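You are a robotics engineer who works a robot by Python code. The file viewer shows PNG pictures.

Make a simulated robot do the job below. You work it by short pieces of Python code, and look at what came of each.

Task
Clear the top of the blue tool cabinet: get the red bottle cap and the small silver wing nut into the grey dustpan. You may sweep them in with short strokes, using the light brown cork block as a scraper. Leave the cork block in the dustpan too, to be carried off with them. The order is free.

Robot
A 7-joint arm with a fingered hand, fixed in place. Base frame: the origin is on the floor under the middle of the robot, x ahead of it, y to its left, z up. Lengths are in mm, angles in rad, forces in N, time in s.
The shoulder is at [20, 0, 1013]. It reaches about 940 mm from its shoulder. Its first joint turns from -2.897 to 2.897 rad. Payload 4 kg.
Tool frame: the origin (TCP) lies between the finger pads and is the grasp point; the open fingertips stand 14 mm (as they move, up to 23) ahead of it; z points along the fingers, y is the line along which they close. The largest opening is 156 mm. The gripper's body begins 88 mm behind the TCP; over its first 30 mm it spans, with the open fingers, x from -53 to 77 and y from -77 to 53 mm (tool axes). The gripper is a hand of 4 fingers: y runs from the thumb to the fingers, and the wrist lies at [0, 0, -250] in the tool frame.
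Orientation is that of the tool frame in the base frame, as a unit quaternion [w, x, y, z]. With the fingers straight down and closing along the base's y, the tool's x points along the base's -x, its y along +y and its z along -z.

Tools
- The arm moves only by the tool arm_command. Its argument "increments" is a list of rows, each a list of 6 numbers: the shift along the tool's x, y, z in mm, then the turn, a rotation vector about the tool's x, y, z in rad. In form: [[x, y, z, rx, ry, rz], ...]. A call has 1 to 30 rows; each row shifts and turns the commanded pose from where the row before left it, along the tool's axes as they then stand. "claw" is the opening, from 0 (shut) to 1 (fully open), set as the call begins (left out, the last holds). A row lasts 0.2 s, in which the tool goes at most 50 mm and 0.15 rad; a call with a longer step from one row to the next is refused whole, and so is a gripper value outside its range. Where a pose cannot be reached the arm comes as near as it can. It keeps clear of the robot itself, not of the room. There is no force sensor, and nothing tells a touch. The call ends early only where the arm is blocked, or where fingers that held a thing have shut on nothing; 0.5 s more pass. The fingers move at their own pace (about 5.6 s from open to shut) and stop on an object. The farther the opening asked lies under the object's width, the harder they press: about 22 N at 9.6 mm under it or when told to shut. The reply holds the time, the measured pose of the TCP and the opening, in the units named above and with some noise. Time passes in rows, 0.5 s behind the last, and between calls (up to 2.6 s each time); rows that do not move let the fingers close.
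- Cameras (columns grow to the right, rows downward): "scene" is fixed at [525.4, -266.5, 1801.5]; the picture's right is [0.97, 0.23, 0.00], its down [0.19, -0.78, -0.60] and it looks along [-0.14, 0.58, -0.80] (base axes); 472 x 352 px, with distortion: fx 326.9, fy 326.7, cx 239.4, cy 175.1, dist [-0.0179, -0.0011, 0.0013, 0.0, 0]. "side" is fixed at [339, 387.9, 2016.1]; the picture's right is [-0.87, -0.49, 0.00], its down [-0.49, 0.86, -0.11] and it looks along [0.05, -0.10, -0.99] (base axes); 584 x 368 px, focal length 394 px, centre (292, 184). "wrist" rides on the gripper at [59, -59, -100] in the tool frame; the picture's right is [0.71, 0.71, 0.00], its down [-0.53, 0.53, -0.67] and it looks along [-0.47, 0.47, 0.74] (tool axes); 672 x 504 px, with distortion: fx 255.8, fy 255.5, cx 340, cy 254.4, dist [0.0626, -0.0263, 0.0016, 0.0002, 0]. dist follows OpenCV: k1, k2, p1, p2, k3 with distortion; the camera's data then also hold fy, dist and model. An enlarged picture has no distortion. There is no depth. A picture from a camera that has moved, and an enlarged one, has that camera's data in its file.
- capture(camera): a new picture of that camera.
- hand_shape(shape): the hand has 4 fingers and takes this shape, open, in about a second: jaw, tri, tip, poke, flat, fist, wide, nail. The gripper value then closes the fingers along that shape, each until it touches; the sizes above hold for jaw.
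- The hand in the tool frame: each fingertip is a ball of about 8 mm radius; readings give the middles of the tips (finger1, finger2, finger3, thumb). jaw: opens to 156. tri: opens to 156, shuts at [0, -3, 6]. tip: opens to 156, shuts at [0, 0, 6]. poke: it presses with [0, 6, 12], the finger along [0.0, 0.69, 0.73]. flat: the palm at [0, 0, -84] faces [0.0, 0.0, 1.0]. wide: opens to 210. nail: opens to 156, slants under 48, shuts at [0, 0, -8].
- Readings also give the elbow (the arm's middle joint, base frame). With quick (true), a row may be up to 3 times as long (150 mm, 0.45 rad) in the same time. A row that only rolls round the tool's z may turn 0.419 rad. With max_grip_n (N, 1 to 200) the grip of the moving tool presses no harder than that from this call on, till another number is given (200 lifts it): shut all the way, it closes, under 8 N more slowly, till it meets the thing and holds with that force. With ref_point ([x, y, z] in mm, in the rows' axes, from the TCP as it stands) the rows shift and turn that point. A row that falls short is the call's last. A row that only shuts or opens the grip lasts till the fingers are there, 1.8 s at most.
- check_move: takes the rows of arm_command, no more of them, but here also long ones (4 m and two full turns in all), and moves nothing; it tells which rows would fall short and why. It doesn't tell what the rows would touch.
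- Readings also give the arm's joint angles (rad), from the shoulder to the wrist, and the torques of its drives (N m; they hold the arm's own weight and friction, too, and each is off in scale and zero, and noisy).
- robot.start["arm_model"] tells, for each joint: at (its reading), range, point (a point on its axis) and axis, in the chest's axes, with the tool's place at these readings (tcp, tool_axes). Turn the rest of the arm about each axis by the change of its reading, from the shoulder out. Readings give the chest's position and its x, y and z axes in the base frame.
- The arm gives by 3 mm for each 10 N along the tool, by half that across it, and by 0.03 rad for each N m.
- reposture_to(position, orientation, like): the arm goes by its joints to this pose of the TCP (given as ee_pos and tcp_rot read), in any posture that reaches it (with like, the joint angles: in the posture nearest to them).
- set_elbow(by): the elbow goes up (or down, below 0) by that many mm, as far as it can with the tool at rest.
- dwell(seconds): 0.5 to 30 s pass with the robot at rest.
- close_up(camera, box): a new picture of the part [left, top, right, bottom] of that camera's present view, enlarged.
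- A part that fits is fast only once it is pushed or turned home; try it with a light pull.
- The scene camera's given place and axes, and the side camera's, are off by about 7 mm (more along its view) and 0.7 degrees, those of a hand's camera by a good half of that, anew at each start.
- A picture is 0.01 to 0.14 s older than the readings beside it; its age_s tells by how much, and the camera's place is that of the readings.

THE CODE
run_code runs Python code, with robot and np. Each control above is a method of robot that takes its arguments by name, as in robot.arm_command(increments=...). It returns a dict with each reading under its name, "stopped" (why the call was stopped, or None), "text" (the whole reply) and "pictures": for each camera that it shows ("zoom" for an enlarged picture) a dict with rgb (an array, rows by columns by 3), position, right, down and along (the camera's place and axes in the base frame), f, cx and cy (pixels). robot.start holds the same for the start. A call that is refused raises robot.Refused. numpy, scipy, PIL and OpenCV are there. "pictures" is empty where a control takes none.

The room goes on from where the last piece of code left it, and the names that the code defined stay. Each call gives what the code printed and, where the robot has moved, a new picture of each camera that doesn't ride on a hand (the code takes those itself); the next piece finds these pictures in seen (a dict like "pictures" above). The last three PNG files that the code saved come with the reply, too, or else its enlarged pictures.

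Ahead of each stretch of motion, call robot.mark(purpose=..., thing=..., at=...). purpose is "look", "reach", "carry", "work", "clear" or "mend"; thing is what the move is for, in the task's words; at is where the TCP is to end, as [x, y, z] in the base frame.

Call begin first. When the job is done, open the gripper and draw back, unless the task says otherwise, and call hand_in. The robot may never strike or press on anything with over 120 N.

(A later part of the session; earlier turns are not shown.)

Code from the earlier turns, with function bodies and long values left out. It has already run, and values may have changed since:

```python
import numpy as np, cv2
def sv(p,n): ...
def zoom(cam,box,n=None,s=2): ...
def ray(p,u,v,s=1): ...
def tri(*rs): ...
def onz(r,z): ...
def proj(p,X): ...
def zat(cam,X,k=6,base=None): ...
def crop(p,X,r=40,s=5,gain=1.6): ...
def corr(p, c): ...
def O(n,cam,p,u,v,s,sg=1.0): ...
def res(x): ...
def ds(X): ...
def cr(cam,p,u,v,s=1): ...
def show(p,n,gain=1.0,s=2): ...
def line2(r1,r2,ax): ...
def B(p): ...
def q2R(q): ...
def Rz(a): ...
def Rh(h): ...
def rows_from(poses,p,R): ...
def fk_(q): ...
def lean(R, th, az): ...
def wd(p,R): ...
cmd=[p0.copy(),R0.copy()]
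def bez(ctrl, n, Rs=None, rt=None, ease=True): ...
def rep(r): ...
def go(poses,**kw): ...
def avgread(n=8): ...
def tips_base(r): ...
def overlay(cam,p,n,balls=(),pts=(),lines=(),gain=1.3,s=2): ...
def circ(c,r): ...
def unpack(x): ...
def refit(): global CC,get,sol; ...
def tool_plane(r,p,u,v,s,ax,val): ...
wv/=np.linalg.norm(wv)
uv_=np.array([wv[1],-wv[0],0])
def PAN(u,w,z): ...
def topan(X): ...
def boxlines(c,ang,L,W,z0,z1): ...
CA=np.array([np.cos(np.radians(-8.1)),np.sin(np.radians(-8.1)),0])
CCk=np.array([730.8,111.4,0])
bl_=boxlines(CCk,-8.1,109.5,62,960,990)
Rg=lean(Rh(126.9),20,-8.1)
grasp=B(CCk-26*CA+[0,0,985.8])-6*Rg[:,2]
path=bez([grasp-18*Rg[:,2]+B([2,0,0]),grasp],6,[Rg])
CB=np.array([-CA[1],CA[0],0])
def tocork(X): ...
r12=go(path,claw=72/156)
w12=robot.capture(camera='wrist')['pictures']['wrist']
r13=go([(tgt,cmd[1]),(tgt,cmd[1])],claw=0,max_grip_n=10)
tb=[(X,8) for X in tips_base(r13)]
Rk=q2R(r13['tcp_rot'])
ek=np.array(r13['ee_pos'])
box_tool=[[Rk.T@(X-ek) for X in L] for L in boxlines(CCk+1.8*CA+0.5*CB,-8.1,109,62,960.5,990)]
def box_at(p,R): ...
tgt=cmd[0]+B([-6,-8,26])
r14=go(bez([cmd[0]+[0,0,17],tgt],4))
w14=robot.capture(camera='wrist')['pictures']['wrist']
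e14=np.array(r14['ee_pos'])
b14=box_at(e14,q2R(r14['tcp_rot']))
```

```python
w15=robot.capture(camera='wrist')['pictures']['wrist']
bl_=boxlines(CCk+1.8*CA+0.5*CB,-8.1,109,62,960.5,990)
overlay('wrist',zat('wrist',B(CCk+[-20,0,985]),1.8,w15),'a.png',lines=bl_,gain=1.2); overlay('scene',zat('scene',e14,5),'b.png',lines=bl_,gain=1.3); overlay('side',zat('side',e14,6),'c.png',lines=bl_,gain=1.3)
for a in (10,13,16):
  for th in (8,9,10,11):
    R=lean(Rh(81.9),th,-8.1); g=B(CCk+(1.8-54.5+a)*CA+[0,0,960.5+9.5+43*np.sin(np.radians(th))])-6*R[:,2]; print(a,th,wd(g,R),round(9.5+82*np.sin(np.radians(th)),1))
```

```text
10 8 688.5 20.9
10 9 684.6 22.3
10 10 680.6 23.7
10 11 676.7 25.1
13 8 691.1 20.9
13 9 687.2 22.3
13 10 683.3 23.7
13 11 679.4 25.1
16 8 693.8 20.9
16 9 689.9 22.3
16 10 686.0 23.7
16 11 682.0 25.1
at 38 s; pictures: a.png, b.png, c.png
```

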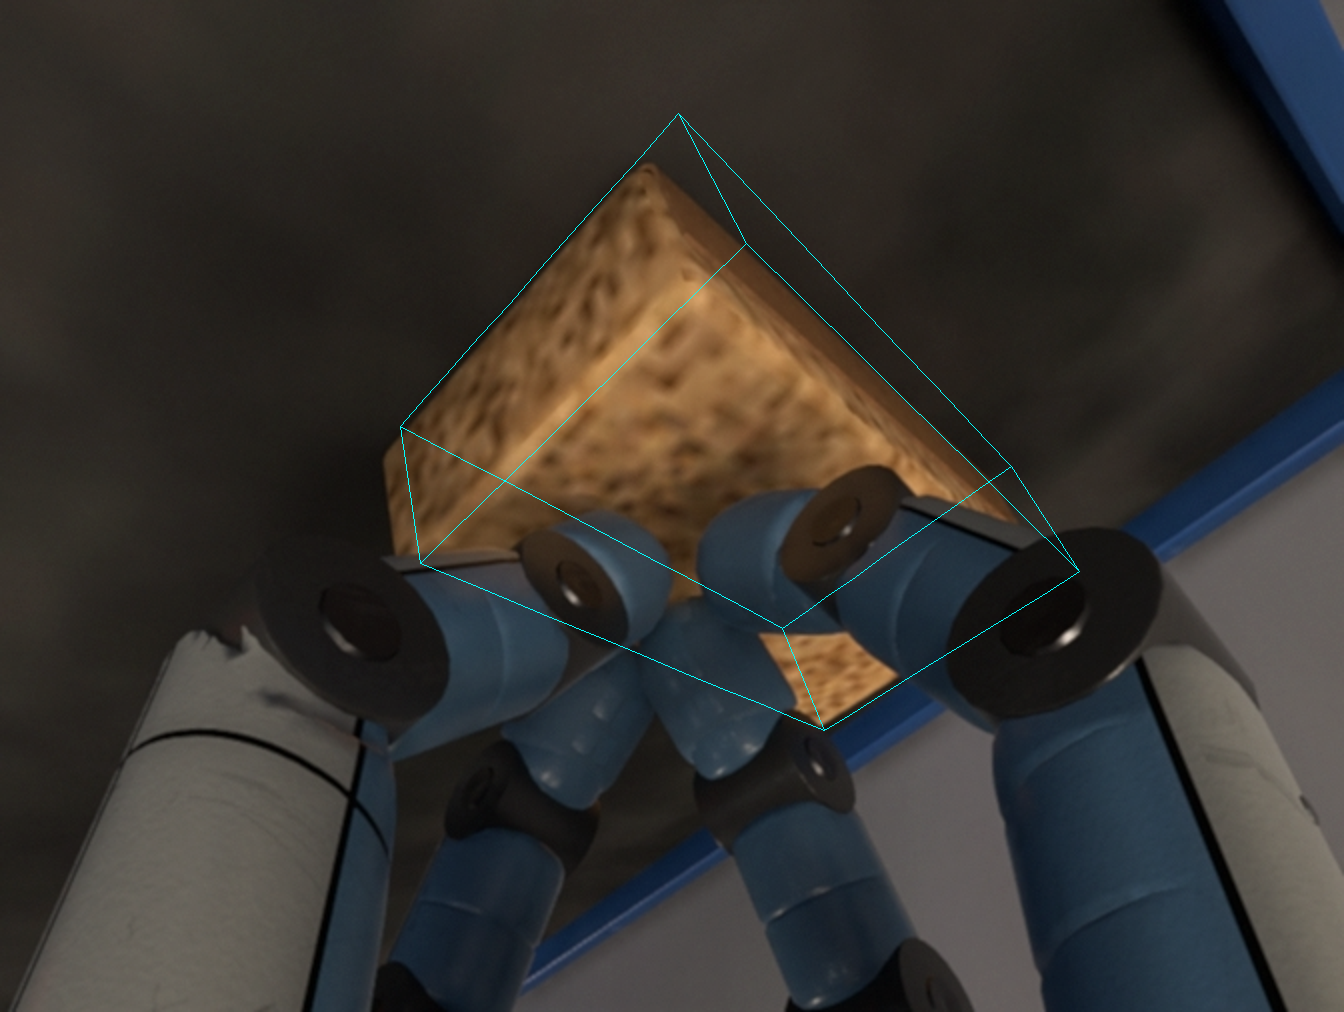

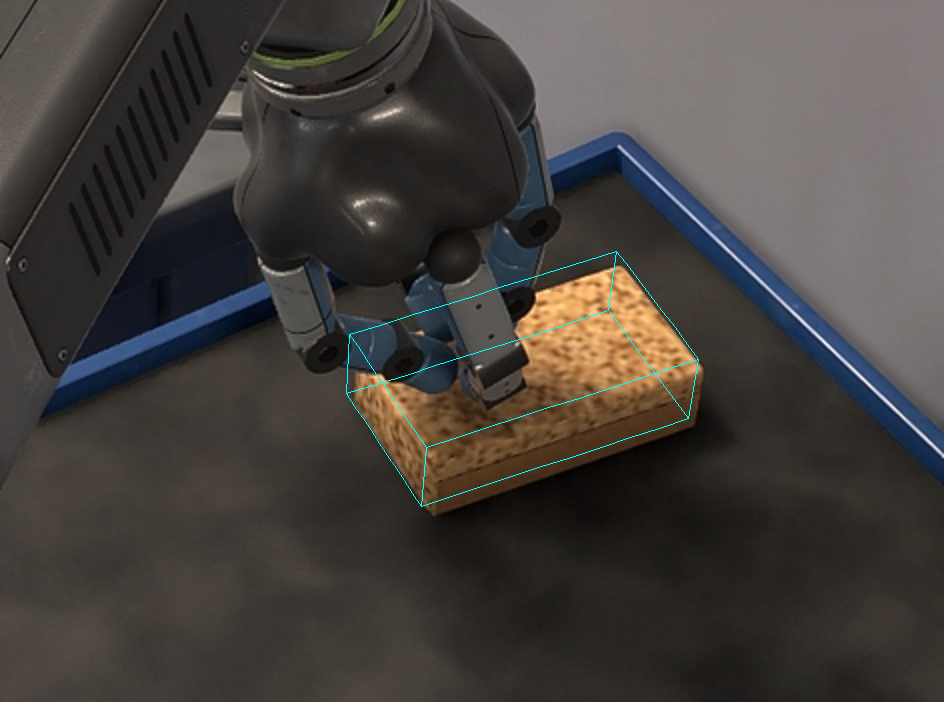

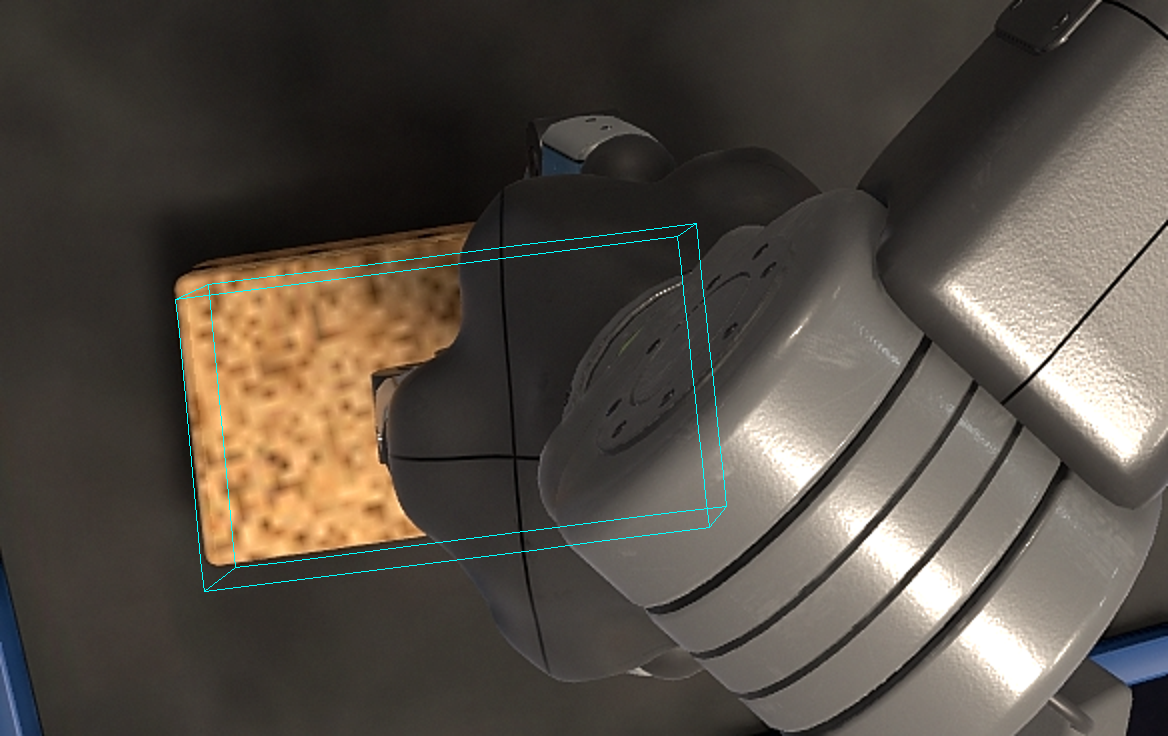

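```python
CCk=np.array([732.4,105.8,0]); ang=-7.5
CA=np.array([np.cos(np.radians(ang)),np.sin(np.radians(ang)),0]); CB=np.array([-CA[1],CA[0],0])
Rg=lean(Rh(ang+90),9.5,ang); grasp=B(CCk+(-54.5+12)*CA+[0,0,978.3])-6*Rg[:,2]
hov=B(CCk+(-54.5+8)*CA+[0,0,1014]); Rhov=lean(Rh(ang+90),12.5,ang); print(wd(hov,Rhov),wd(grasp,Rg))
robot.mark(purpose='mend',thing='light brown cork block',at=hov.tolist())
r16=go(bez([hov],15,[Rhov]),claw=108/156)
print([tocork(X) for X in tips_base(r16)])
w16=robot.capture(camera='wrist')['pictures']['wrist']
bl_=boxlines(CCk,ang,109,62,960.5,990)
overlay('wrist',zat('wrist',B(CCk+[-10,0,985]),2,w16),'a.png',lines=bl_,gain=1.2); overlay('scene',zat('scene',hov,5),'b.png',lines=bl_,gain=1.3)
```

```text
678.5 683.3
t 41.2 stopped None ds [ 687.2  112.3 1013.5] err [ 0.3  0.9 -0.5] rot err deg [-0.03, 0.07, -0.08]
 gap 106.4 tips [[62.3, 0.0, 7.0], [0.3, 61.9, 6.2], [-62.4, 0.7, 6.2], [0.4, -62.2, 6.3]]
 q [-0.661, 1.061, 1.211, 0.634, 2.03, -1.606, -1.761] tau [-0.85, -21.09, 5.1, -4.64, -0.01, 0.09, 0.07] elbow [226.2, 207.8, 1162.3]
[array([-1.1, 44.5, 56.2]), array([ -1.5, -43.1,  56.9]), array([-87., -44.,  38.]), array([-86.9,  44.9,  38. ])]
at 41 s; pictures: scene, side, a.png, b.png
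```

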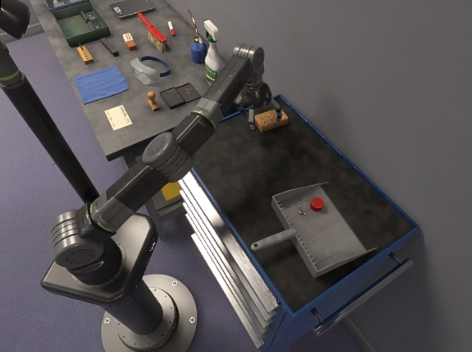

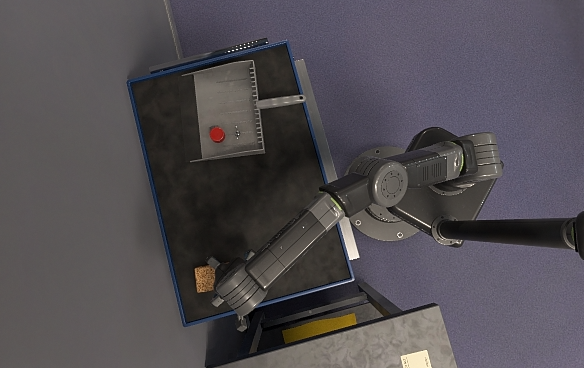

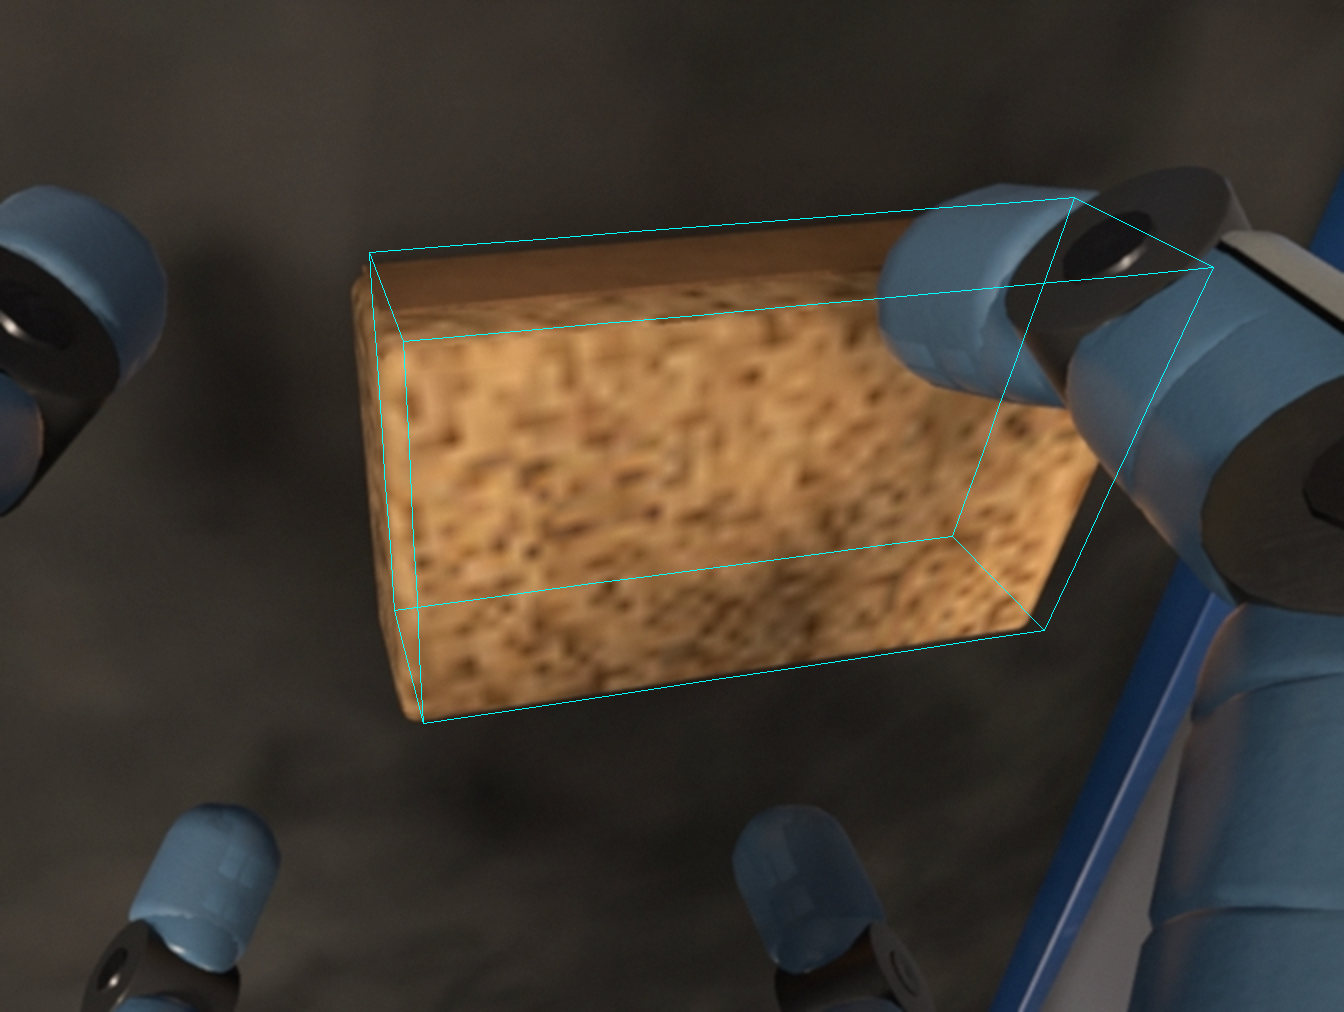

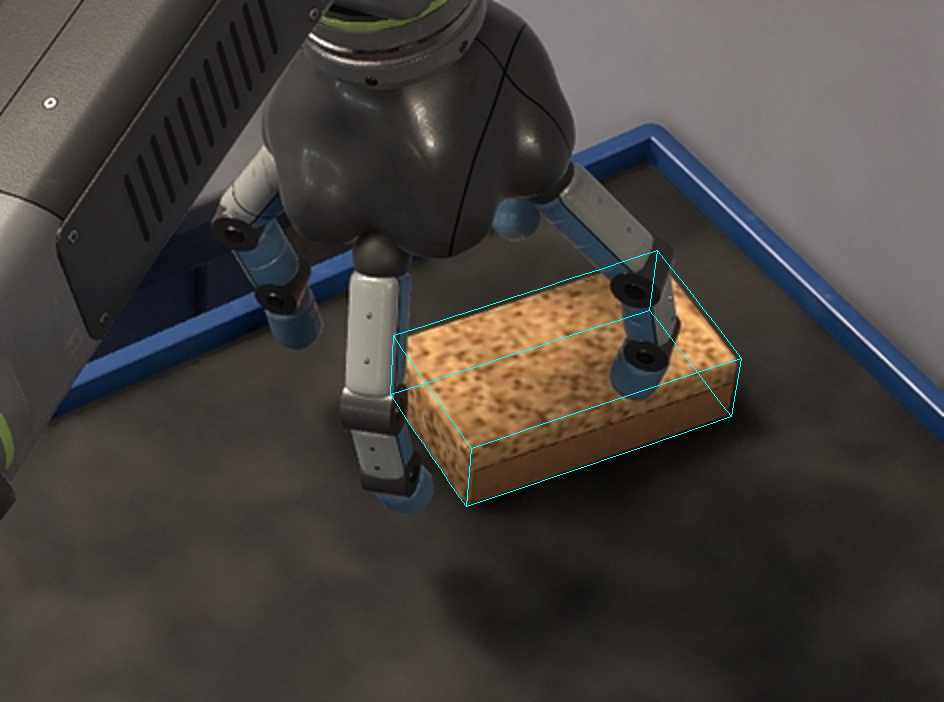

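```python
CCk=CCk-1.2*CA
Rg=lean(Rh(ang+90),8.5,ang); grasp=B(CCk+(-54.5+11)*CA-0.3*CB+[0,0,977.3])-6*Rg[:,2]
path=bez([grasp],6,[Rg]); print([wd(*x) for x in path])
robot.mark(purpose='mend',thing='light brown cork block',at=(grasp-[0,0,2.8]).tolist())
r17=go(path); T=np.array([tocork(X) for X in tips_base(r17)]); print(T)
assert r17['stopped'] is None and np.linalg.norm(np.array(r17['ee_pos'])-grasp)<3.5
dz=float(np.clip(T[2:,2].mean()+3.4-10.8,0,4.5)); print(dz)
r18=go([(grasp-[0,0,dz*np.clip((i-1)/8,0,1)],Rg) for i in range(2,18)],claw=0,max_grip_n=12)
print([tocork(X) for X in tips_base(r18)]); print(r18['text'])
w18=robot.capture(camera='wrist')['pictures']['wrist']
bl_=boxlines(CCk,ang,109,62,960.5,990)
overlay('wrist',zat('wrist',B(CCk+[-10,0,985]),2,w18),'a.png',lines=bl_,gain=1.2); overlay('scene',zat('scene',grasp,5),'b.png',lines=bl_,gain=1.3)
```

```text
[679.1, 680.2, 681.6, 683.1, 684.4, 685.1]
t 43.0 stopped None ds [686.7 112.6 983.2] err [-1.2  0.5 -0. ] rot err deg [-0.01, -0.02, 0.1]
 gap 106.4 tips [[62.3, 0.0, 7.0], [0.3, 61.9, 6.2], [-62.4, 0.7, 6.2], [0.4, -62.2, 6.3]]
 q [-0.703, 1.126, 1.199, 0.553, 2.033, -1.641, -1.798] tau [-0.06, -22.13, 4.88, -3.95, -0.03, 0.21, 0.11] elbow [226.9, 218.2, 1141.8]
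[[ -0.5  44.9  22.8]
 [ -0.5 -42.7  23.6]
 [-87.2 -43.9  10.6]
 [-87.4  45.   10.5]]
3.1580416942647727
t 51.1 stopped None ds [687.2 111.7 980.9] err [-0.2  0.2  0.8] rot err deg [0.14, -0.19, 0.1]
 gap 30.7 tips [[51.8, -1.7, 5.7], [-2.0, 50.9, 5.7], [-5.9, 3.0, 6.8], [-0.6, -7.8, 4.9]]
 q [-0.7, 1.131, 1.197, 0.555, 2.03, -1.634, -1.799] tau [-0.16, -20.64, 4.19, -3.98, -0.11, 0.12, 0.1] elbow [228.1, 218.7, 1138.9]
[array([-8.6, 37.9, 20.6]), array([ -9.3, -37.4,  20.5]), array([-45.4,  -6.3,  13.9]), array([-49.6,   5. ,  15.2])]
time: 51.1
ee_pos: [406.9, 564.9, 980.9]
tcp_rot: [0.005, 0.749, 0.658, 0.076]
finger_gap: 30.7
shape: tri
fingertips: [[51.8, -1.7, 5.7], [-2.0, 50.9, 5.7], [-5.9, 3.0, 6.8], [-0.6, -7.8, 4.9]]
joint angles: [-0.7, 1.131, 1.197, 0.555, 2.03, -1.634, -1.799]
joint torques: [-0.16, -20.64, 4.19, -3.98, -0.11, 0.12, 0.1]
elbow: [228.1, 218.7, 1138.9]
joints allow a turn about the tool's z of: [4.887, -1.222]
chest position: [0.1, -0.3, 1012.3]
chest axes: [[1.0, 0.0, 0.0], [0.0, 1.0, 0.0], [0.0, 0.0, 1.0]]
at 52 s; pictures: scene, side, a.png, b.png
```

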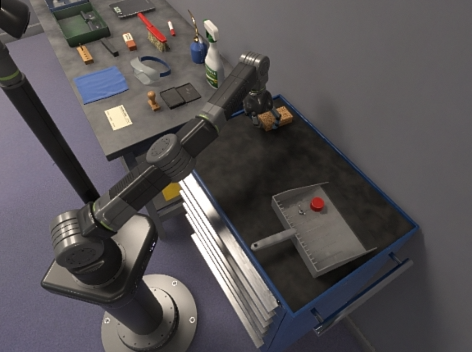

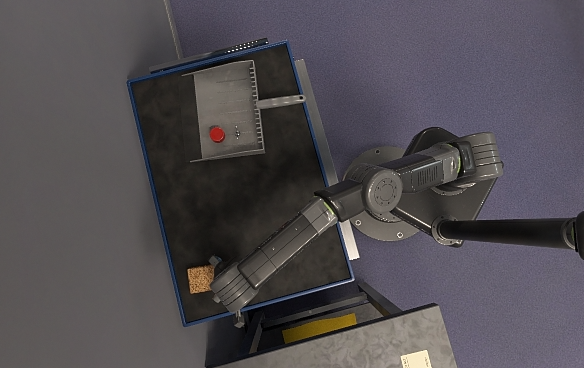

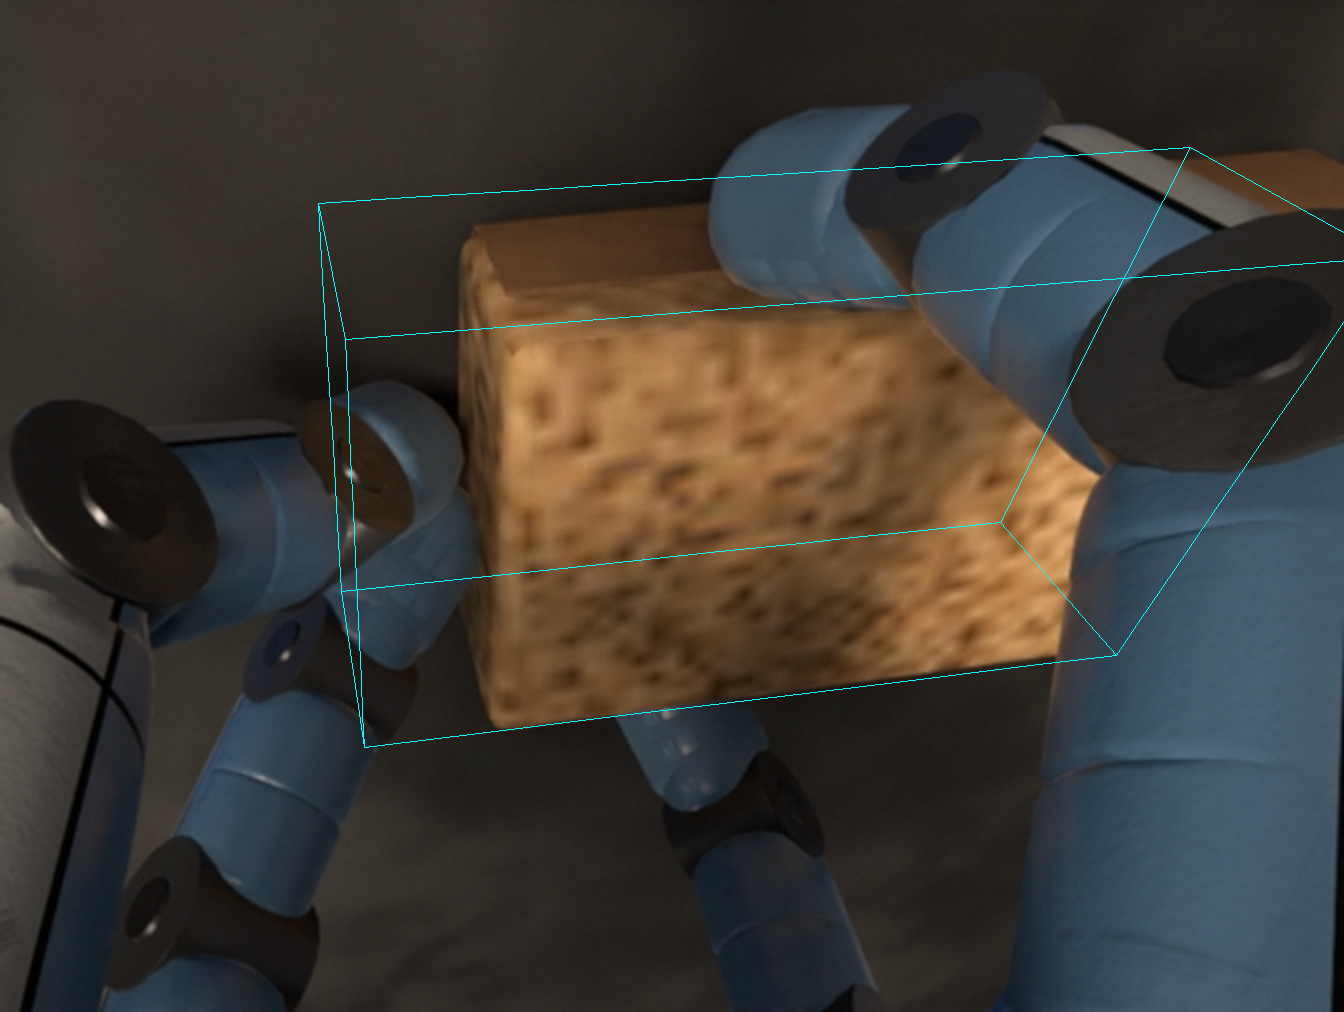

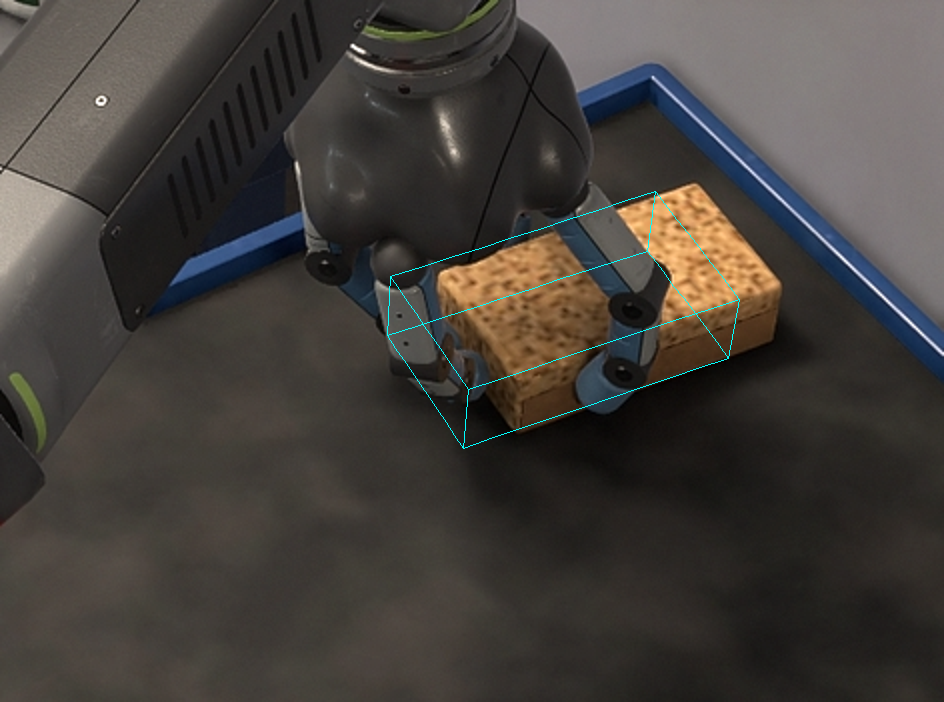

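```python
Rk=q2R(r18['tcp_rot']); ek=np.array(r18['ee_pos']); CCk=CCk+19.5*CA
box_tool=[[Rk.T@(X-ek) for X in L] for L in boxlines(CCk,ang,108,61,961,990)]
tgt=cmd[0]+B([-12,-3,22])
path=bez([cmd[0]+B([-4,0,12]),tgt],4,[lean(Rh(ang+90),10,ang)]); print([wd(*x) for x in path])
robot.mark(purpose='carry',thing='light brown cork block',at=tgt.tolist())
r19=go(path)
w19=robot.capture(camera='wrist')['pictures']['wrist']
e19=np.array(r19['ee_pos']); b19=box_at(e19,q2R(r19['tcp_rot']))
wL=zat('wrist',e19+B([45,-5,0]),1.8,w19); cL=zat('scene',e19+B([45,-5,0]),5)
overlay('wrist',wL,'a.png',lines=b19,gain=1.2); overlay('scene',cL,'b.png',lines=b19,gain=1.3)
```

```text
[682.8, 679.9, 676.1, 673.6]
t 53.2 stopped None ds [ 675.4  106.9 1001.8] err [ 1.3 -0.9 -0.3] rot err deg [-0.01, 0.14, 0.02]
 gap 30.7 tips [[51.8, -1.7, 5.7], [-2.0, 51.4, 6.2], [-5.9, 3.0, 6.8], [-0.6, -7.8, 4.9]]
 q [-0.616, 1.061, 1.227, 0.698, 2.053, -1.616, -1.744] tau [-1.1, -20.55, 5.35, -4.98, -0.16, 0.07, 0.06] elbow [236.2, 196.3, 1159.3]
at 53 s; pictures: scene, side, a.png, b.png
```

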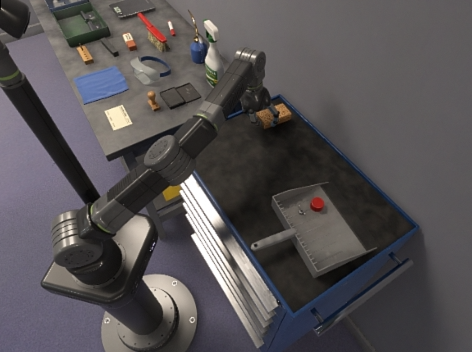

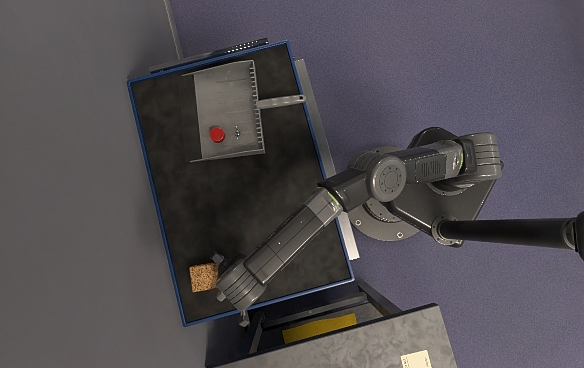

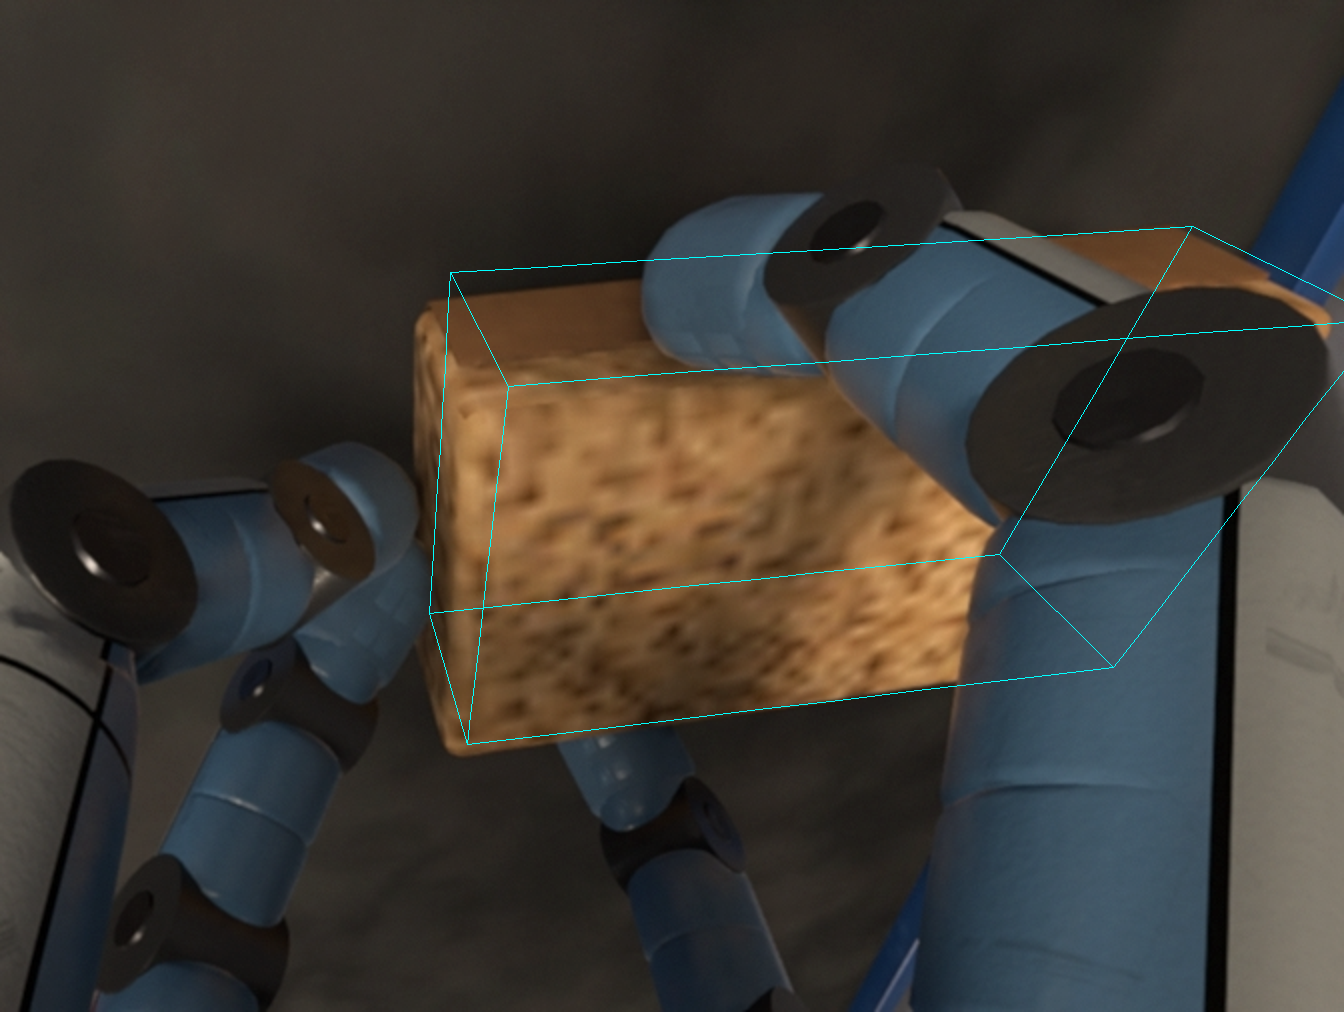

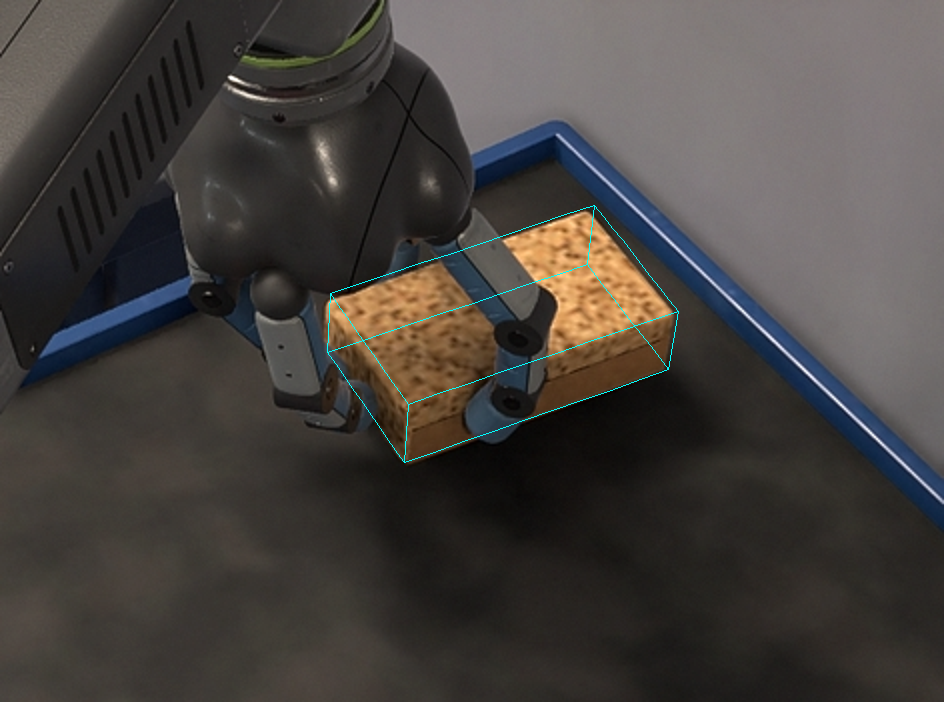

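```python
def finger_pts(rs):
    out=[]
    for r,dv in zip(rs,([1,0,0],[0,1,0],[-1,0,0],[0,-1,0])):
        dv=np.array(dv,float); I=lambda v:np.interp(r,[8,25,39,58,86],v)
        a=dv*r+[0,0,6]; b=dv*I([28,42,53,68,88])+[0,0,I([-10,-13,-14,-16,-18])]; c=dv*I([43,53.5,63.5,73,80])+[0,0,I([-41,-43,-45,-49,-53])]
        out+=[a,(a+b)/2,b,(2*b+c)/3,(b+2*c)/3,c]
    return np.array(out)
FP=np.vstack([finger_pts((58,58,r,r)) for r in (8,20,32,45,58)]); FR=np.tile([9,9.5,12,11,11,14],len(FP)//6)
panang=np.degrees(np.arctan2(uv_[1],uv_[0])); Mp=np.array([B(uv_),B(wv),[0,0,1]])
def boxd(Pn,lo,hi): return np.linalg.norm(np.maximum(np.maximum(np.array(lo)-Pn,Pn-np.array(hi)),0),axis=1)
def obst(Pn):
    dcap=np.hypot(np.maximum(np.hypot(Pn[:,0]-121,Pn[:,1]-60.7)-19.5,0),np.maximum(Pn[:,2]-986,0))
    dn=np.minimum(boxd(Pn,[64,43,960],[69,79,983]),boxd(Pn,[58,53,960],[75,69,973]))
    db=np.minimum.reduce([boxd(Pn,[-2,-122,950],[2,122,1009]),boxd(Pn,[-2,-102,1003],[13,102,1009]),boxd(Pn,[-120,-13,997],[8,13,1024])])
    hw=np.minimum(1009,964+(203-Pn[:,0])*.295); dsd=np.hypot(np.maximum(np.abs(np.abs(Pn[:,1])-120.5)-1.5,0),np.maximum(Pn[:,2]-hw,0))
    return np.minimum.reduce([dcap,dn,db,dsd])
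def place(u,w,phi,z=983.3,th=10.3):
    a=np.array([np.cos(np.radians(phi)),np.sin(np.radians(phi))]); t=np.array([u,w])-61.5*a
    return PAN(t[0],t[1],z),lean(Rh(phi+panang+90),th,phi+panang)
edge=np.array([[x,y] for x in np.linspace(-54.5,54.5,12) for y in (-31,31)]+[[x,y] for x in (-54.5,54.5) for y in np.linspace(-31,31,7)])
best=[]
for phi in range(-110,40,5):
    Rr=Rz(phi)[:2,:2]; R=place(0,0,phi)[1]; FPp=FP@R.T@Mp.T; a=Rr[:,0]
    for u in range(40,140,3):
        for w in range(-90,20,3):
            Ec=edge@Rr.T+[u,w]
            if Ec[:,0].min()<4 or np.abs(Ec[:,1]).max()>116 or Ec[:,0].max()>166: continue
            c1=min(obst(np.c_[Ec,np.full(len(Ec),966)]).min(),Ec[:,0].min()-13,168-Ec[:,0].max())
            t=np.r_[np.array([u,w])-61.5*a,983.3]; c2=(obst(FPp+t)-FR).min()
            if min(c1,c2)>0: best.append((round(min(c1,c2),1),round(c1,1),round(c2,1),u,w,phi,wd(PAN(*t),R)))
best.sort(reverse=True); seenphi=set()
for b in best:
    if b[5] not in seenphi and b[6]<688: seenphi.add(b[5]); print([float(x) for x in b])
```

```text
at 53 s; pictures: none, as the robot has not moved
```

```python
print(len(best),best[:5])
allb=[]
for phi in range(-135,50,5):
    Rr=Rz(phi)[:2,:2]; R=place(0,0,phi)[1]; FPp=FP@R.T@Mp.T; a=Rr[:,0]; bb=[]
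    for u in range(40,150,2):
        for w in range(-90,30,2):
            Ec=edge@Rr.T+[u,w]
            if Ec[:,0].min()<4 or np.abs(Ec[:,1]).max()>117 or Ec[:,0].max()>168: continue
            c1=min(obst(np.c_[Ec,np.full(len(Ec),966)]).min(),Ec[:,0].min()-13)
            if c1<2: continue
            t=np.r_[np.array([u,w])-61.5*a,983.3]; dd=obst(FPp+t)-FR; c2=dd.min()
            bb.append((round(min(c1,c2),1),round(c1,1),round(c2,1),u,w,phi,wd(PAN(*t),R),*(FPp+t)[dd.argmin()].round()))
    if bb: bb.sort(reverse=True); print([float(x) for x in bb[0]]); allb+=bb
```

```text
12 [(np.float64(2.9), np.float64(4.5), np.float64(2.9), 130, -60, -90, 719.4), (np.float64(1.5), np.float64(7.0), np.float64(1.5), 130, -57, -90, 718.7), (np.float64(1.4), np.float64(4.0), np.float64(1.4), 133, -60, -90, 722.1), (np.float64(1.1), np.float64(5.0), np.float64(1.1), 118, -57, -95, 716.2), (np.float64(0.8), np.float64(8.0), np.float64(0.8), 118, -54, -95, 715.5)]
[-0.4, 10.5, -0.4, 106.0, -48.0, -135.0, 771.3, 151.0, 65.0, 990.0]
[-6.1, 3.6, -6.1, 108.0, -24.0, -130.0, 760.0, 143.0, 67.0, 972.0]
[-6.1, 2.3, -6.1, 72.0, -54.0, -125.0, 725.2, 98.0, 55.0, 990.0]
[1.7, 2.3, 1.7, 72.0, -54.0, -120.0, 716.8, 89.0, 57.0, 990.0]
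[1.4, 4.5, 1.4, 80.0, -52.0, -115.0, 715.1, 85.0, 57.0, 970.0]
[1.1, 3.2, 1.1, 90.0, -54.0, -110.0, 716.0, 92.0, 49.0, 991.0]
[1.1, 2.3, 1.1, 100.0, -56.0, -105.0, 716.9, 93.0, 46.0, 991.0]
[1.0, 5.9, 1.0, 108.0, -54.0, -100.0, 715.0, 83.0, 58.0, 980.0]
[2.0, 2.0, 2.8, 120.0, -60.0, -95.0, 718.8, 95.0, 40.0, 991.0]
[2.9, 4.5, 2.9, 130.0, -60.0, -90.0, 719.4, 82.0, 52.0, 990.0]
[-2.8, 18.0, -2.8, 132.0, -44.0, -85.0, 709.1, 74.0, 63.0, 990.0]
[-6.2, 3.9, -6.2, 122.0, -56.0, -80.0, 694.4, 138.0, 45.0, 991.0]
[-7.8, 12.5, -7.8, 94.0, -30.0, -75.0, 654.9, 15.0, 71.0, 1012.0]
[-7.3, 6.2, -7.3, 104.0, -26.0, -70.0, 655.7, 103.0, 71.0, 972.0]
[-6.6, 3.1, -6.6, 112.0, -24.0, -65.0, 655.5, 16.0, 62.0, 1012.0]
[-9.1, 18.3, -9.1, 110.0, -38.0, -60.0, 650.4, 10.0, 37.0, 1001.0]
[-9.6, 18.7, -9.6, 110.0, -36.0, -55.0, 644.0, 9.0, 30.0, 1010.0]
[-11.0, 23.9, -11.0, 102.0, -32.0, -50.0, 630.6, -0.0, 23.0, 1000.0]
[-10.5, 2.5, -10.5, 76.0, -14.0, -45.0, 598.0, 3.0, 31.0, 990.0]
[-10.5, 5.3, -10.5, 80.0, -16.0, -40.0, 598.3, -2.0, 23.0, 999.0]
[-11.0, 14.3, -11.0, 104.0, -48.0, -35.0, 626.3, 12.0, -16.0, 1009.0]
[-11.0, 24.9, -11.0, 104.0, -40.0, -30.0, 621.8, 10.0, -17.0, 1009.0]
[-11.0, 22.5, -11.0, 98.0, -32.0, -25.0, 612.9, 2.0, -17.0, 1009.0]
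[-11.0, 31.2, -11.0, 106.0, -36.0, -20.0, 621.0, 9.0, -29.0, 1009.0]
[-11.0, 32.3, -11.0, 106.0, -34.0, -15.0, 620.9, 9.0, -36.0, 1009.0]
[-11.0, 33.9, -11.0, 106.0, -32.0, -10.0, 621.8, 9.0, -42.0, 1009.0]
[-9.5, 6.0, -9.5, 76.0, 0.0, -5.0, 586.7, 1.0, -6.0, 983.0]
[-7.1, 2.5, -7.1, 70.0, 6.0, 0.0, 582.3, -4.0, 19.0, 983.0]
[-9.5, 6.0, -9.5, 76.0, 0.0, 5.0, 593.4, 1.0, 6.0, 983.0]
[-11.0, 33.0, -11.0, 106.0, -46.0, 10.0, 642.1, 9.0, -36.0, 1009.0]
[-11.0, 32.3, -11.0, 106.0, -36.0, 15.0, 643.4, 9.0, -34.0, 1009.0]
[-10.7, 13.2, -10.7, 88.0, -50.0, 20.0, 641.1, 5.0, -119.0, 1000.0]
[-10.6, 3.9, -10.6, 80.0, -64.0, 25.0, 648.4, 10.0, -122.0, 999.0]
[-10.5, 2.3, -10.5, 78.0, -36.0, 30.0, 640.6, 8.0, -123.0, 990.0]
[-11.0, 22.3, -11.0, 104.0, -40.0, 35.0, 671.5, 12.0, -72.0, 1009.0]
[-10.5, 5.3, -10.5, 80.0, -16.0, 40.0, 648.7, -2.0, -55.0, 999.0]
[-10.5, 2.5, -10.5, 76.0, -44.0, 45.0, 667.3, 3.0, -89.0, 990.0]
at 53 s; pictures: none, as the robot has not moved
```

```python
FPa=np.vstack([finger_pts((60,60,r,r)) for r in (8,20,32)]); FPb=finger_pts((60,60,46,46)); FPc=finger_pts((60,60,60,60)); FR2=np.tile([9,9.5,12,11,11,14],20)
for phi in range(-90,-25,5):
    Rr=Rz(phi)[:2,:2]; R=place(0,0,phi)[1]; M_=R.T@Mp.T; FPp=np.vstack([FPa@M_,FPb@M_+[0,0,25],FPc@M_+[0,0,55]]); a=Rr[:,0]; bb=[]
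    for u in range(60,150,2):
        for w in range(-80,0,2):
            Ec=edge@Rr.T+[u,w]
            if np.abs(Ec[:,1]).max()>117: continue
            c1=min(obst(np.c_[Ec,np.full(len(Ec),966)]).min(),Ec[:,0].min()-13,168-Ec[:,0].max())
            if c1<2: continue
            t=np.r_[np.array([u,w])-61.5*a,983.3]; dd=obst(FPp+t)-FR2; c2=dd.min()
            bb.append((round(min(c1,c2),1),round(c1,1),round(c2,1),u,w,phi,wd(PAN(*t),R),*(FPp+t)[dd.argmin()].round()))
    if bb: bb.sort(reverse=True); print([float(x) for x in bb[0]])
```

```text
[6.5, 6.5, 7.6, 122.0, -58.0, -90.0, 711.5, 95.0, 32.0, 990.0]
[4.4, 4.4, 4.8, 128.0, -56.0, -85.0, 708.1, 147.0, 36.0, 990.0]
[-1.7, 3.9, -1.7, 80.0, -56.0, -80.0, 656.0, 21.0, 40.0, 1015.0]
[-1.9, 13.4, -1.9, 88.0, -28.0, -75.0, 648.9, 20.0, 68.0, 1019.0]
[-1.9, 12.8, -1.9, 96.0, -30.0, -70.0, 649.2, 19.0, 59.0, 1019.0]
[-1.6, 12.9, -1.6, 104.0, -32.0, -65.0, 650.0, 20.0, 50.0, 1019.0]
[-2.1, 3.9, -2.1, 110.0, -24.0, -60.0, 647.1, 19.0, 51.0, 1019.0]
[-8.3, 3.3, -8.3, 108.0, -16.0, -55.0, 637.4, 16.0, 48.0, 1010.0]
[-10.3, 5.2, -10.3, 104.0, -6.0, -50.0, 626.1, 6.0, 50.0, 1010.0]
[-10.5, 2.5, -10.5, 76.0, -14.0, -45.0, 598.0, 3.0, 31.0, 990.0]
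[-10.5, 5.3, -10.5, 80.0, -16.0, -40.0, 598.3, -2.0, 23.0, 999.0]
[-11.0, 11.6, -11.0, 94.0, -48.0, -35.0, 617.5, 2.0, -16.0, 1009.0]
[-11.0, 12.3, -11.0, 88.0, -40.0, -30.0, 607.8, 0.0, -16.0, 999.0]
at 53 s; pictures: none, as the robot has not moved
```

```python
FR1=np.tile([9,9.5,12,11,11,14],4)
for phi,roll in [(-90,6),(-90,3),(-85,5),(-80,4),(-80,0),(-75,0),(-70,0),(-65,0),(-60,0),(-55,0),(-50,0)]:
    Rr=Rz(phi)[:2,:2]; R=lean(place(0,0,phi)[1],roll,phi+panang+90); M_=R.T@Mp.T; FPp=FPa@M_; a=Rr[:,0]; bb=[]
    for u in range(60,150,2):
        for w in range(-80,0,2):
            Ec=edge@Rr.T+[u,w]
            if np.abs(Ec[:,1]).max()>117: continue
            c1=min(obst(np.c_[Ec,np.full(len(Ec),966)]).min(),Ec[:,0].min()-13,168-Ec[:,0].max())
            t=np.r_[np.array([u,w])-61.5*a,983.3+roll*.54]
            if c1<2 or wd(PAN(*t),R)>686: continue
            dd=obst(FPp+t)-FR2[:72]; c2=dd.min()
            bb.append((round(min(c1,c2),1),round(c1,1),round(c2,1),u,w,phi,roll,wd(PAN(*t),R),t))
    bb.sort(key=lambda b:-b[0]); b=bb[0]
    print([float(x) for x in b[:8]],[[round(float((obst(finger_pts((60,60,r,r))@M_+b[8]+[0,0,dz])-FR1).min())) for r in (8,20,32,40,50,60)] for dz in (0,25,50)])
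```

```text
[6.3, 10.5, 6.3, 120.0, -54.0, -90.0, 6.0, 685.6] [[7, 7, 6, 2, -3, -6], [23, 19, 15, 13, 12, 6], [43, 38, 34, 32, 31, 28]]
[-0.1, 2.5, -0.1, 76.0, -62.0, -90.0, 3.0, 658.9] [[1, 1, 0, -3, -7, -10], [11, 11, 11, 11, 8, 3], [24, 24, 24, 24, 22, 15]]
[3.5, 6.0, 3.5, 124.0, -56.0, -85.0, 5.0, 685.8] [[6, 4, 4, -2, -5, -9], [25, 20, 16, 14, 10, 3], [45, 40, 37, 35, 31, 27]]
[-1.0, 2.0, -1.0, 126.0, -56.0, -80.0, 4.0, 683.8] [[3, 0, -1, -3, -5, -8], [23, 19, 13, 10, 9, 3], [44, 38, 35, 33, 31, 27]]
[-1.5, 3.9, -1.5, 80.0, -56.0, -80.0, 0.0, 656.0] [[4, 3, -2, -6, -9, -10], [13, 13, 6, 2, -4, -6], [25, 25, 22, 18, 11, 4]]
[-1.9, 2.3, -1.9, 88.0, -56.0, -75.0, 0.0, 655.5] [[8, 3, -2, -6, -9, -10], [20, 15, 7, 2, -4, -7], [30, 25, 20, 18, 11, 4]]
[-1.9, 3.2, -1.9, 96.0, -54.0, -70.0, 0.0, 655.0] [[9, 3, -2, -6, -9, -10], [22, 16, 7, 2, -4, -6], [32, 25, 19, 16, 12, 5]]
[-1.6, 2.5, -1.6, 104.0, -54.0, -65.0, 0.0, 655.4] [[10, 4, -2, -5, -9, -9], [20, 16, 9, 3, -3, -6], [34, 26, 18, 14, 11, 5]]
[-2.1, 2.3, -2.1, 110.0, -54.0, -60.0, 0.0, 654.5] [[9, 3, -2, -6, -9, -9], [19, 14, 9, 3, -3, -6], [34, 26, 18, 13, 8, 2]]
[-8.3, 3.3, -8.3, 108.0, -48.0, -55.0, 0.0, 645.4] [[2, -3, -8, -10, -9, -11], [13, 8, 1, -4, -9, -10], [28, 19, 12, 8, 2, -3]]
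[-10.3, 5.2, -10.3, 104.0, -40.0, -50.0, 0.0, 634.5] [[-4, -10, -10, -10, -12, -10], [7, 1, -7, -10, -11, -10], [20, 12, 6, 3, -3, -9]]
at 53 s; pictures: none, as the robot has not moved
```

```python
pt,Rp=place(120,-53.5,-90,986.4); Rp=lean(Rp,6.3,panang)
BT=np.array([X for L in box_tool for X in L]); FN=finger_pts((51,51,8,8))
Rm1=lean(place(0,0,-50)[1],2,-20); Rm2=lean(place(0,0,-87)[1],9.3,panang)
path=bez([B([655,50,1050]),PAN(118,60,1050),PAN(116,4,1065),pt],20,[Rm1,Rm2,Rp],[0,.5,.86,1])
for p,R in path:
    Pc=np.array([topan(X) for X in p+BT@R.T]); Pf=np.array([topan(X) for X in p+FN@R.T])
    print(topan(p),wd(p,R),'cork',obst(Pc).min().round(1),'low',Pc[:,2].min().round(1),'fing',(obst(Pf)-FR1).min().round(1),'dmax',max(ds(X)[0] for X in p+BT@R.T).round())
print(robot.check_move(increments=rows_from(path,*cmd))['text'])
```

```text
[ 101.3  420.8 1006.6] 672.2 cork 267.0 low 986.9 fing 246.0 dmax 795.0
[ 100.3  409.2 1012.2] 670.1 cork 250.5 low 992.5 fing 233.7 dmax 793.0
[  99.7  393.  1017.8] 667.4 cork 228.0 low 998.2 fing 216.7 dmax 790.0
[  99.6  373.  1023.2] 664.6 cork 200.6 low 1003.5 fing 196.1 dmax 787.0
[  99.9  349.6 1028.1] 662.1 cork 169.6 low 1008.4 fing 172.7 dmax 782.0
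[ 100.6  323.6 1032.4] 660.2 cork 136.4 low 1012.7 fing 147.6 dmax 776.0
[ 101.7  295.3 1036.3] 659.3 cork 103.0 low 1016.5 fing 122.1 dmax 769.0
[ 103.   265.5 1039.6] 659.7 cork 73.0 low 1019.8 fing 96.0 dmax 760.0
[ 104.5  234.5 1042.3] 661.6 cork 54.1 low 1022.4 fing 70.5 dmax 749.0
[ 106.2  203.  1044.5] 664.9 cork 42.3 low 1024.5 fing 50.5 dmax 737.0
[ 108.1  171.4 1046. ] 665.3 cork 33.2 low 1025.3 fing 41.9 dmax 723.0
[ 109.9  140.4 1046.8] 666.9 cork 27.6 low 1025.3 fing 41.1 dmax 709.0
[ 111.7  110.3 1046.6] 669.6 cork 38.9 low 1024.3 fing 37.7 dmax 695.0
[ 113.5   81.9 1045.1] 672.8 cork 37.5 low 1022.0 fing 42.8 dmax 680.0
[ 115.1   55.8 1041.6] 676.0 cork 34.3 low 1017.9 fing 38.9 dmax 669.0
[ 116.6   33.  1034.9] 679.7 cork 34.7 low 1010.8 fing 32.5 dmax 666.0
[ 117.9   16.4 1022.8] 684.4 cork 17.3 low 999.2 fing 27.1 dmax 665.0
[ 118.9    9.2 1007.5] 685.2 cork 9.4 low 984.2 fing 19.3 dmax 665.0
[119.6   7.8 994.7] 684.7 cork 8.3 low 971.6 fing 10.9 dmax 665.0
[120.    8.  986.4] 684.2 cork 8.5 low 963.5 fing 6.9 dmax 665.0
every row is in reach
fingertips at the last pose, as now bent (base frame): [[719.0, 224.0, 991.0], [659.0, 178.0, 982.0], [663.0, 227.0, 978.0], [670.0, 237.0, 981.0]]
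at 55 s; pictures: scene, side
```

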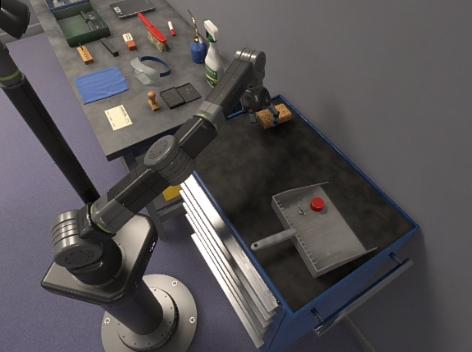

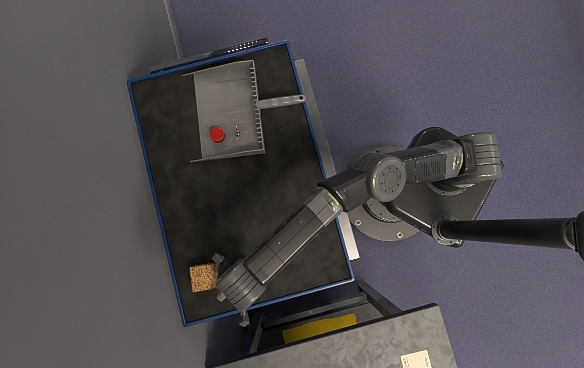

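```python
wL2=zat('wrist',e19+B([45,-5,0]),1.8,w19)
g=lambda p,b:cv2.cvtColor(np.asarray(p['rgb']).astype(np.uint8),cv2.COLOR_RGB2GRAY)[b[1]:b[3],b[0]:b[2]].astype(np.float32)
sh_=[cv2.phaseCorrelate(g(wL,b),g(wL2,b))[0] for b in ([240,220,340,340],[380,260,470,330])]; print(sh_)
assert np.abs(sh_).max()<2
robot.mark(purpose='carry',thing='light brown cork block',at=pt.tolist())
r20=go(path)
w20=robot.capture(camera='wrist')['pictures']['wrist']
e20=np.array(r20['ee_pos']); b20=box_at(e20,q2R(r20['tcp_rot']))
overlay('wrist',w20,'a.png',lines=b20,gain=1.2); overlay('scene',zat('scene',PAN(110,0,980),3.6),'b.png',lines=b20,gain=1.3); show(zat('side',PAN(110,0,980),3.6),'c.png',1.3)
```

```text
[(9.070331967109269e-05, 0.022571479310002474), (-0.026507910409229396, -0.041429657820728494)]
t 62.0 stopped None ds [ 635.4 -310.1  988.1] err [1.2 0.4 1.7] rot err deg [0.06, -0.23, 0.05]
 gap 30.7 tips [[51.8, -1.7, 5.7], [-2.0, 51.4, 6.2], [-5.9, 3.0, 6.8], [-0.6, -7.8, 4.9]]
 q [-0.141, 1.077, 0.99, 0.539, 2.128, -1.606, -0.846] tau [-0.12, -22.64, 4.23, -5.72, -0.15, 0.2, 0.08] elbow [311.8, 73.4, 1150.6]
at 63 s; pictures: scene, side, a.png, b.png, c.png
```

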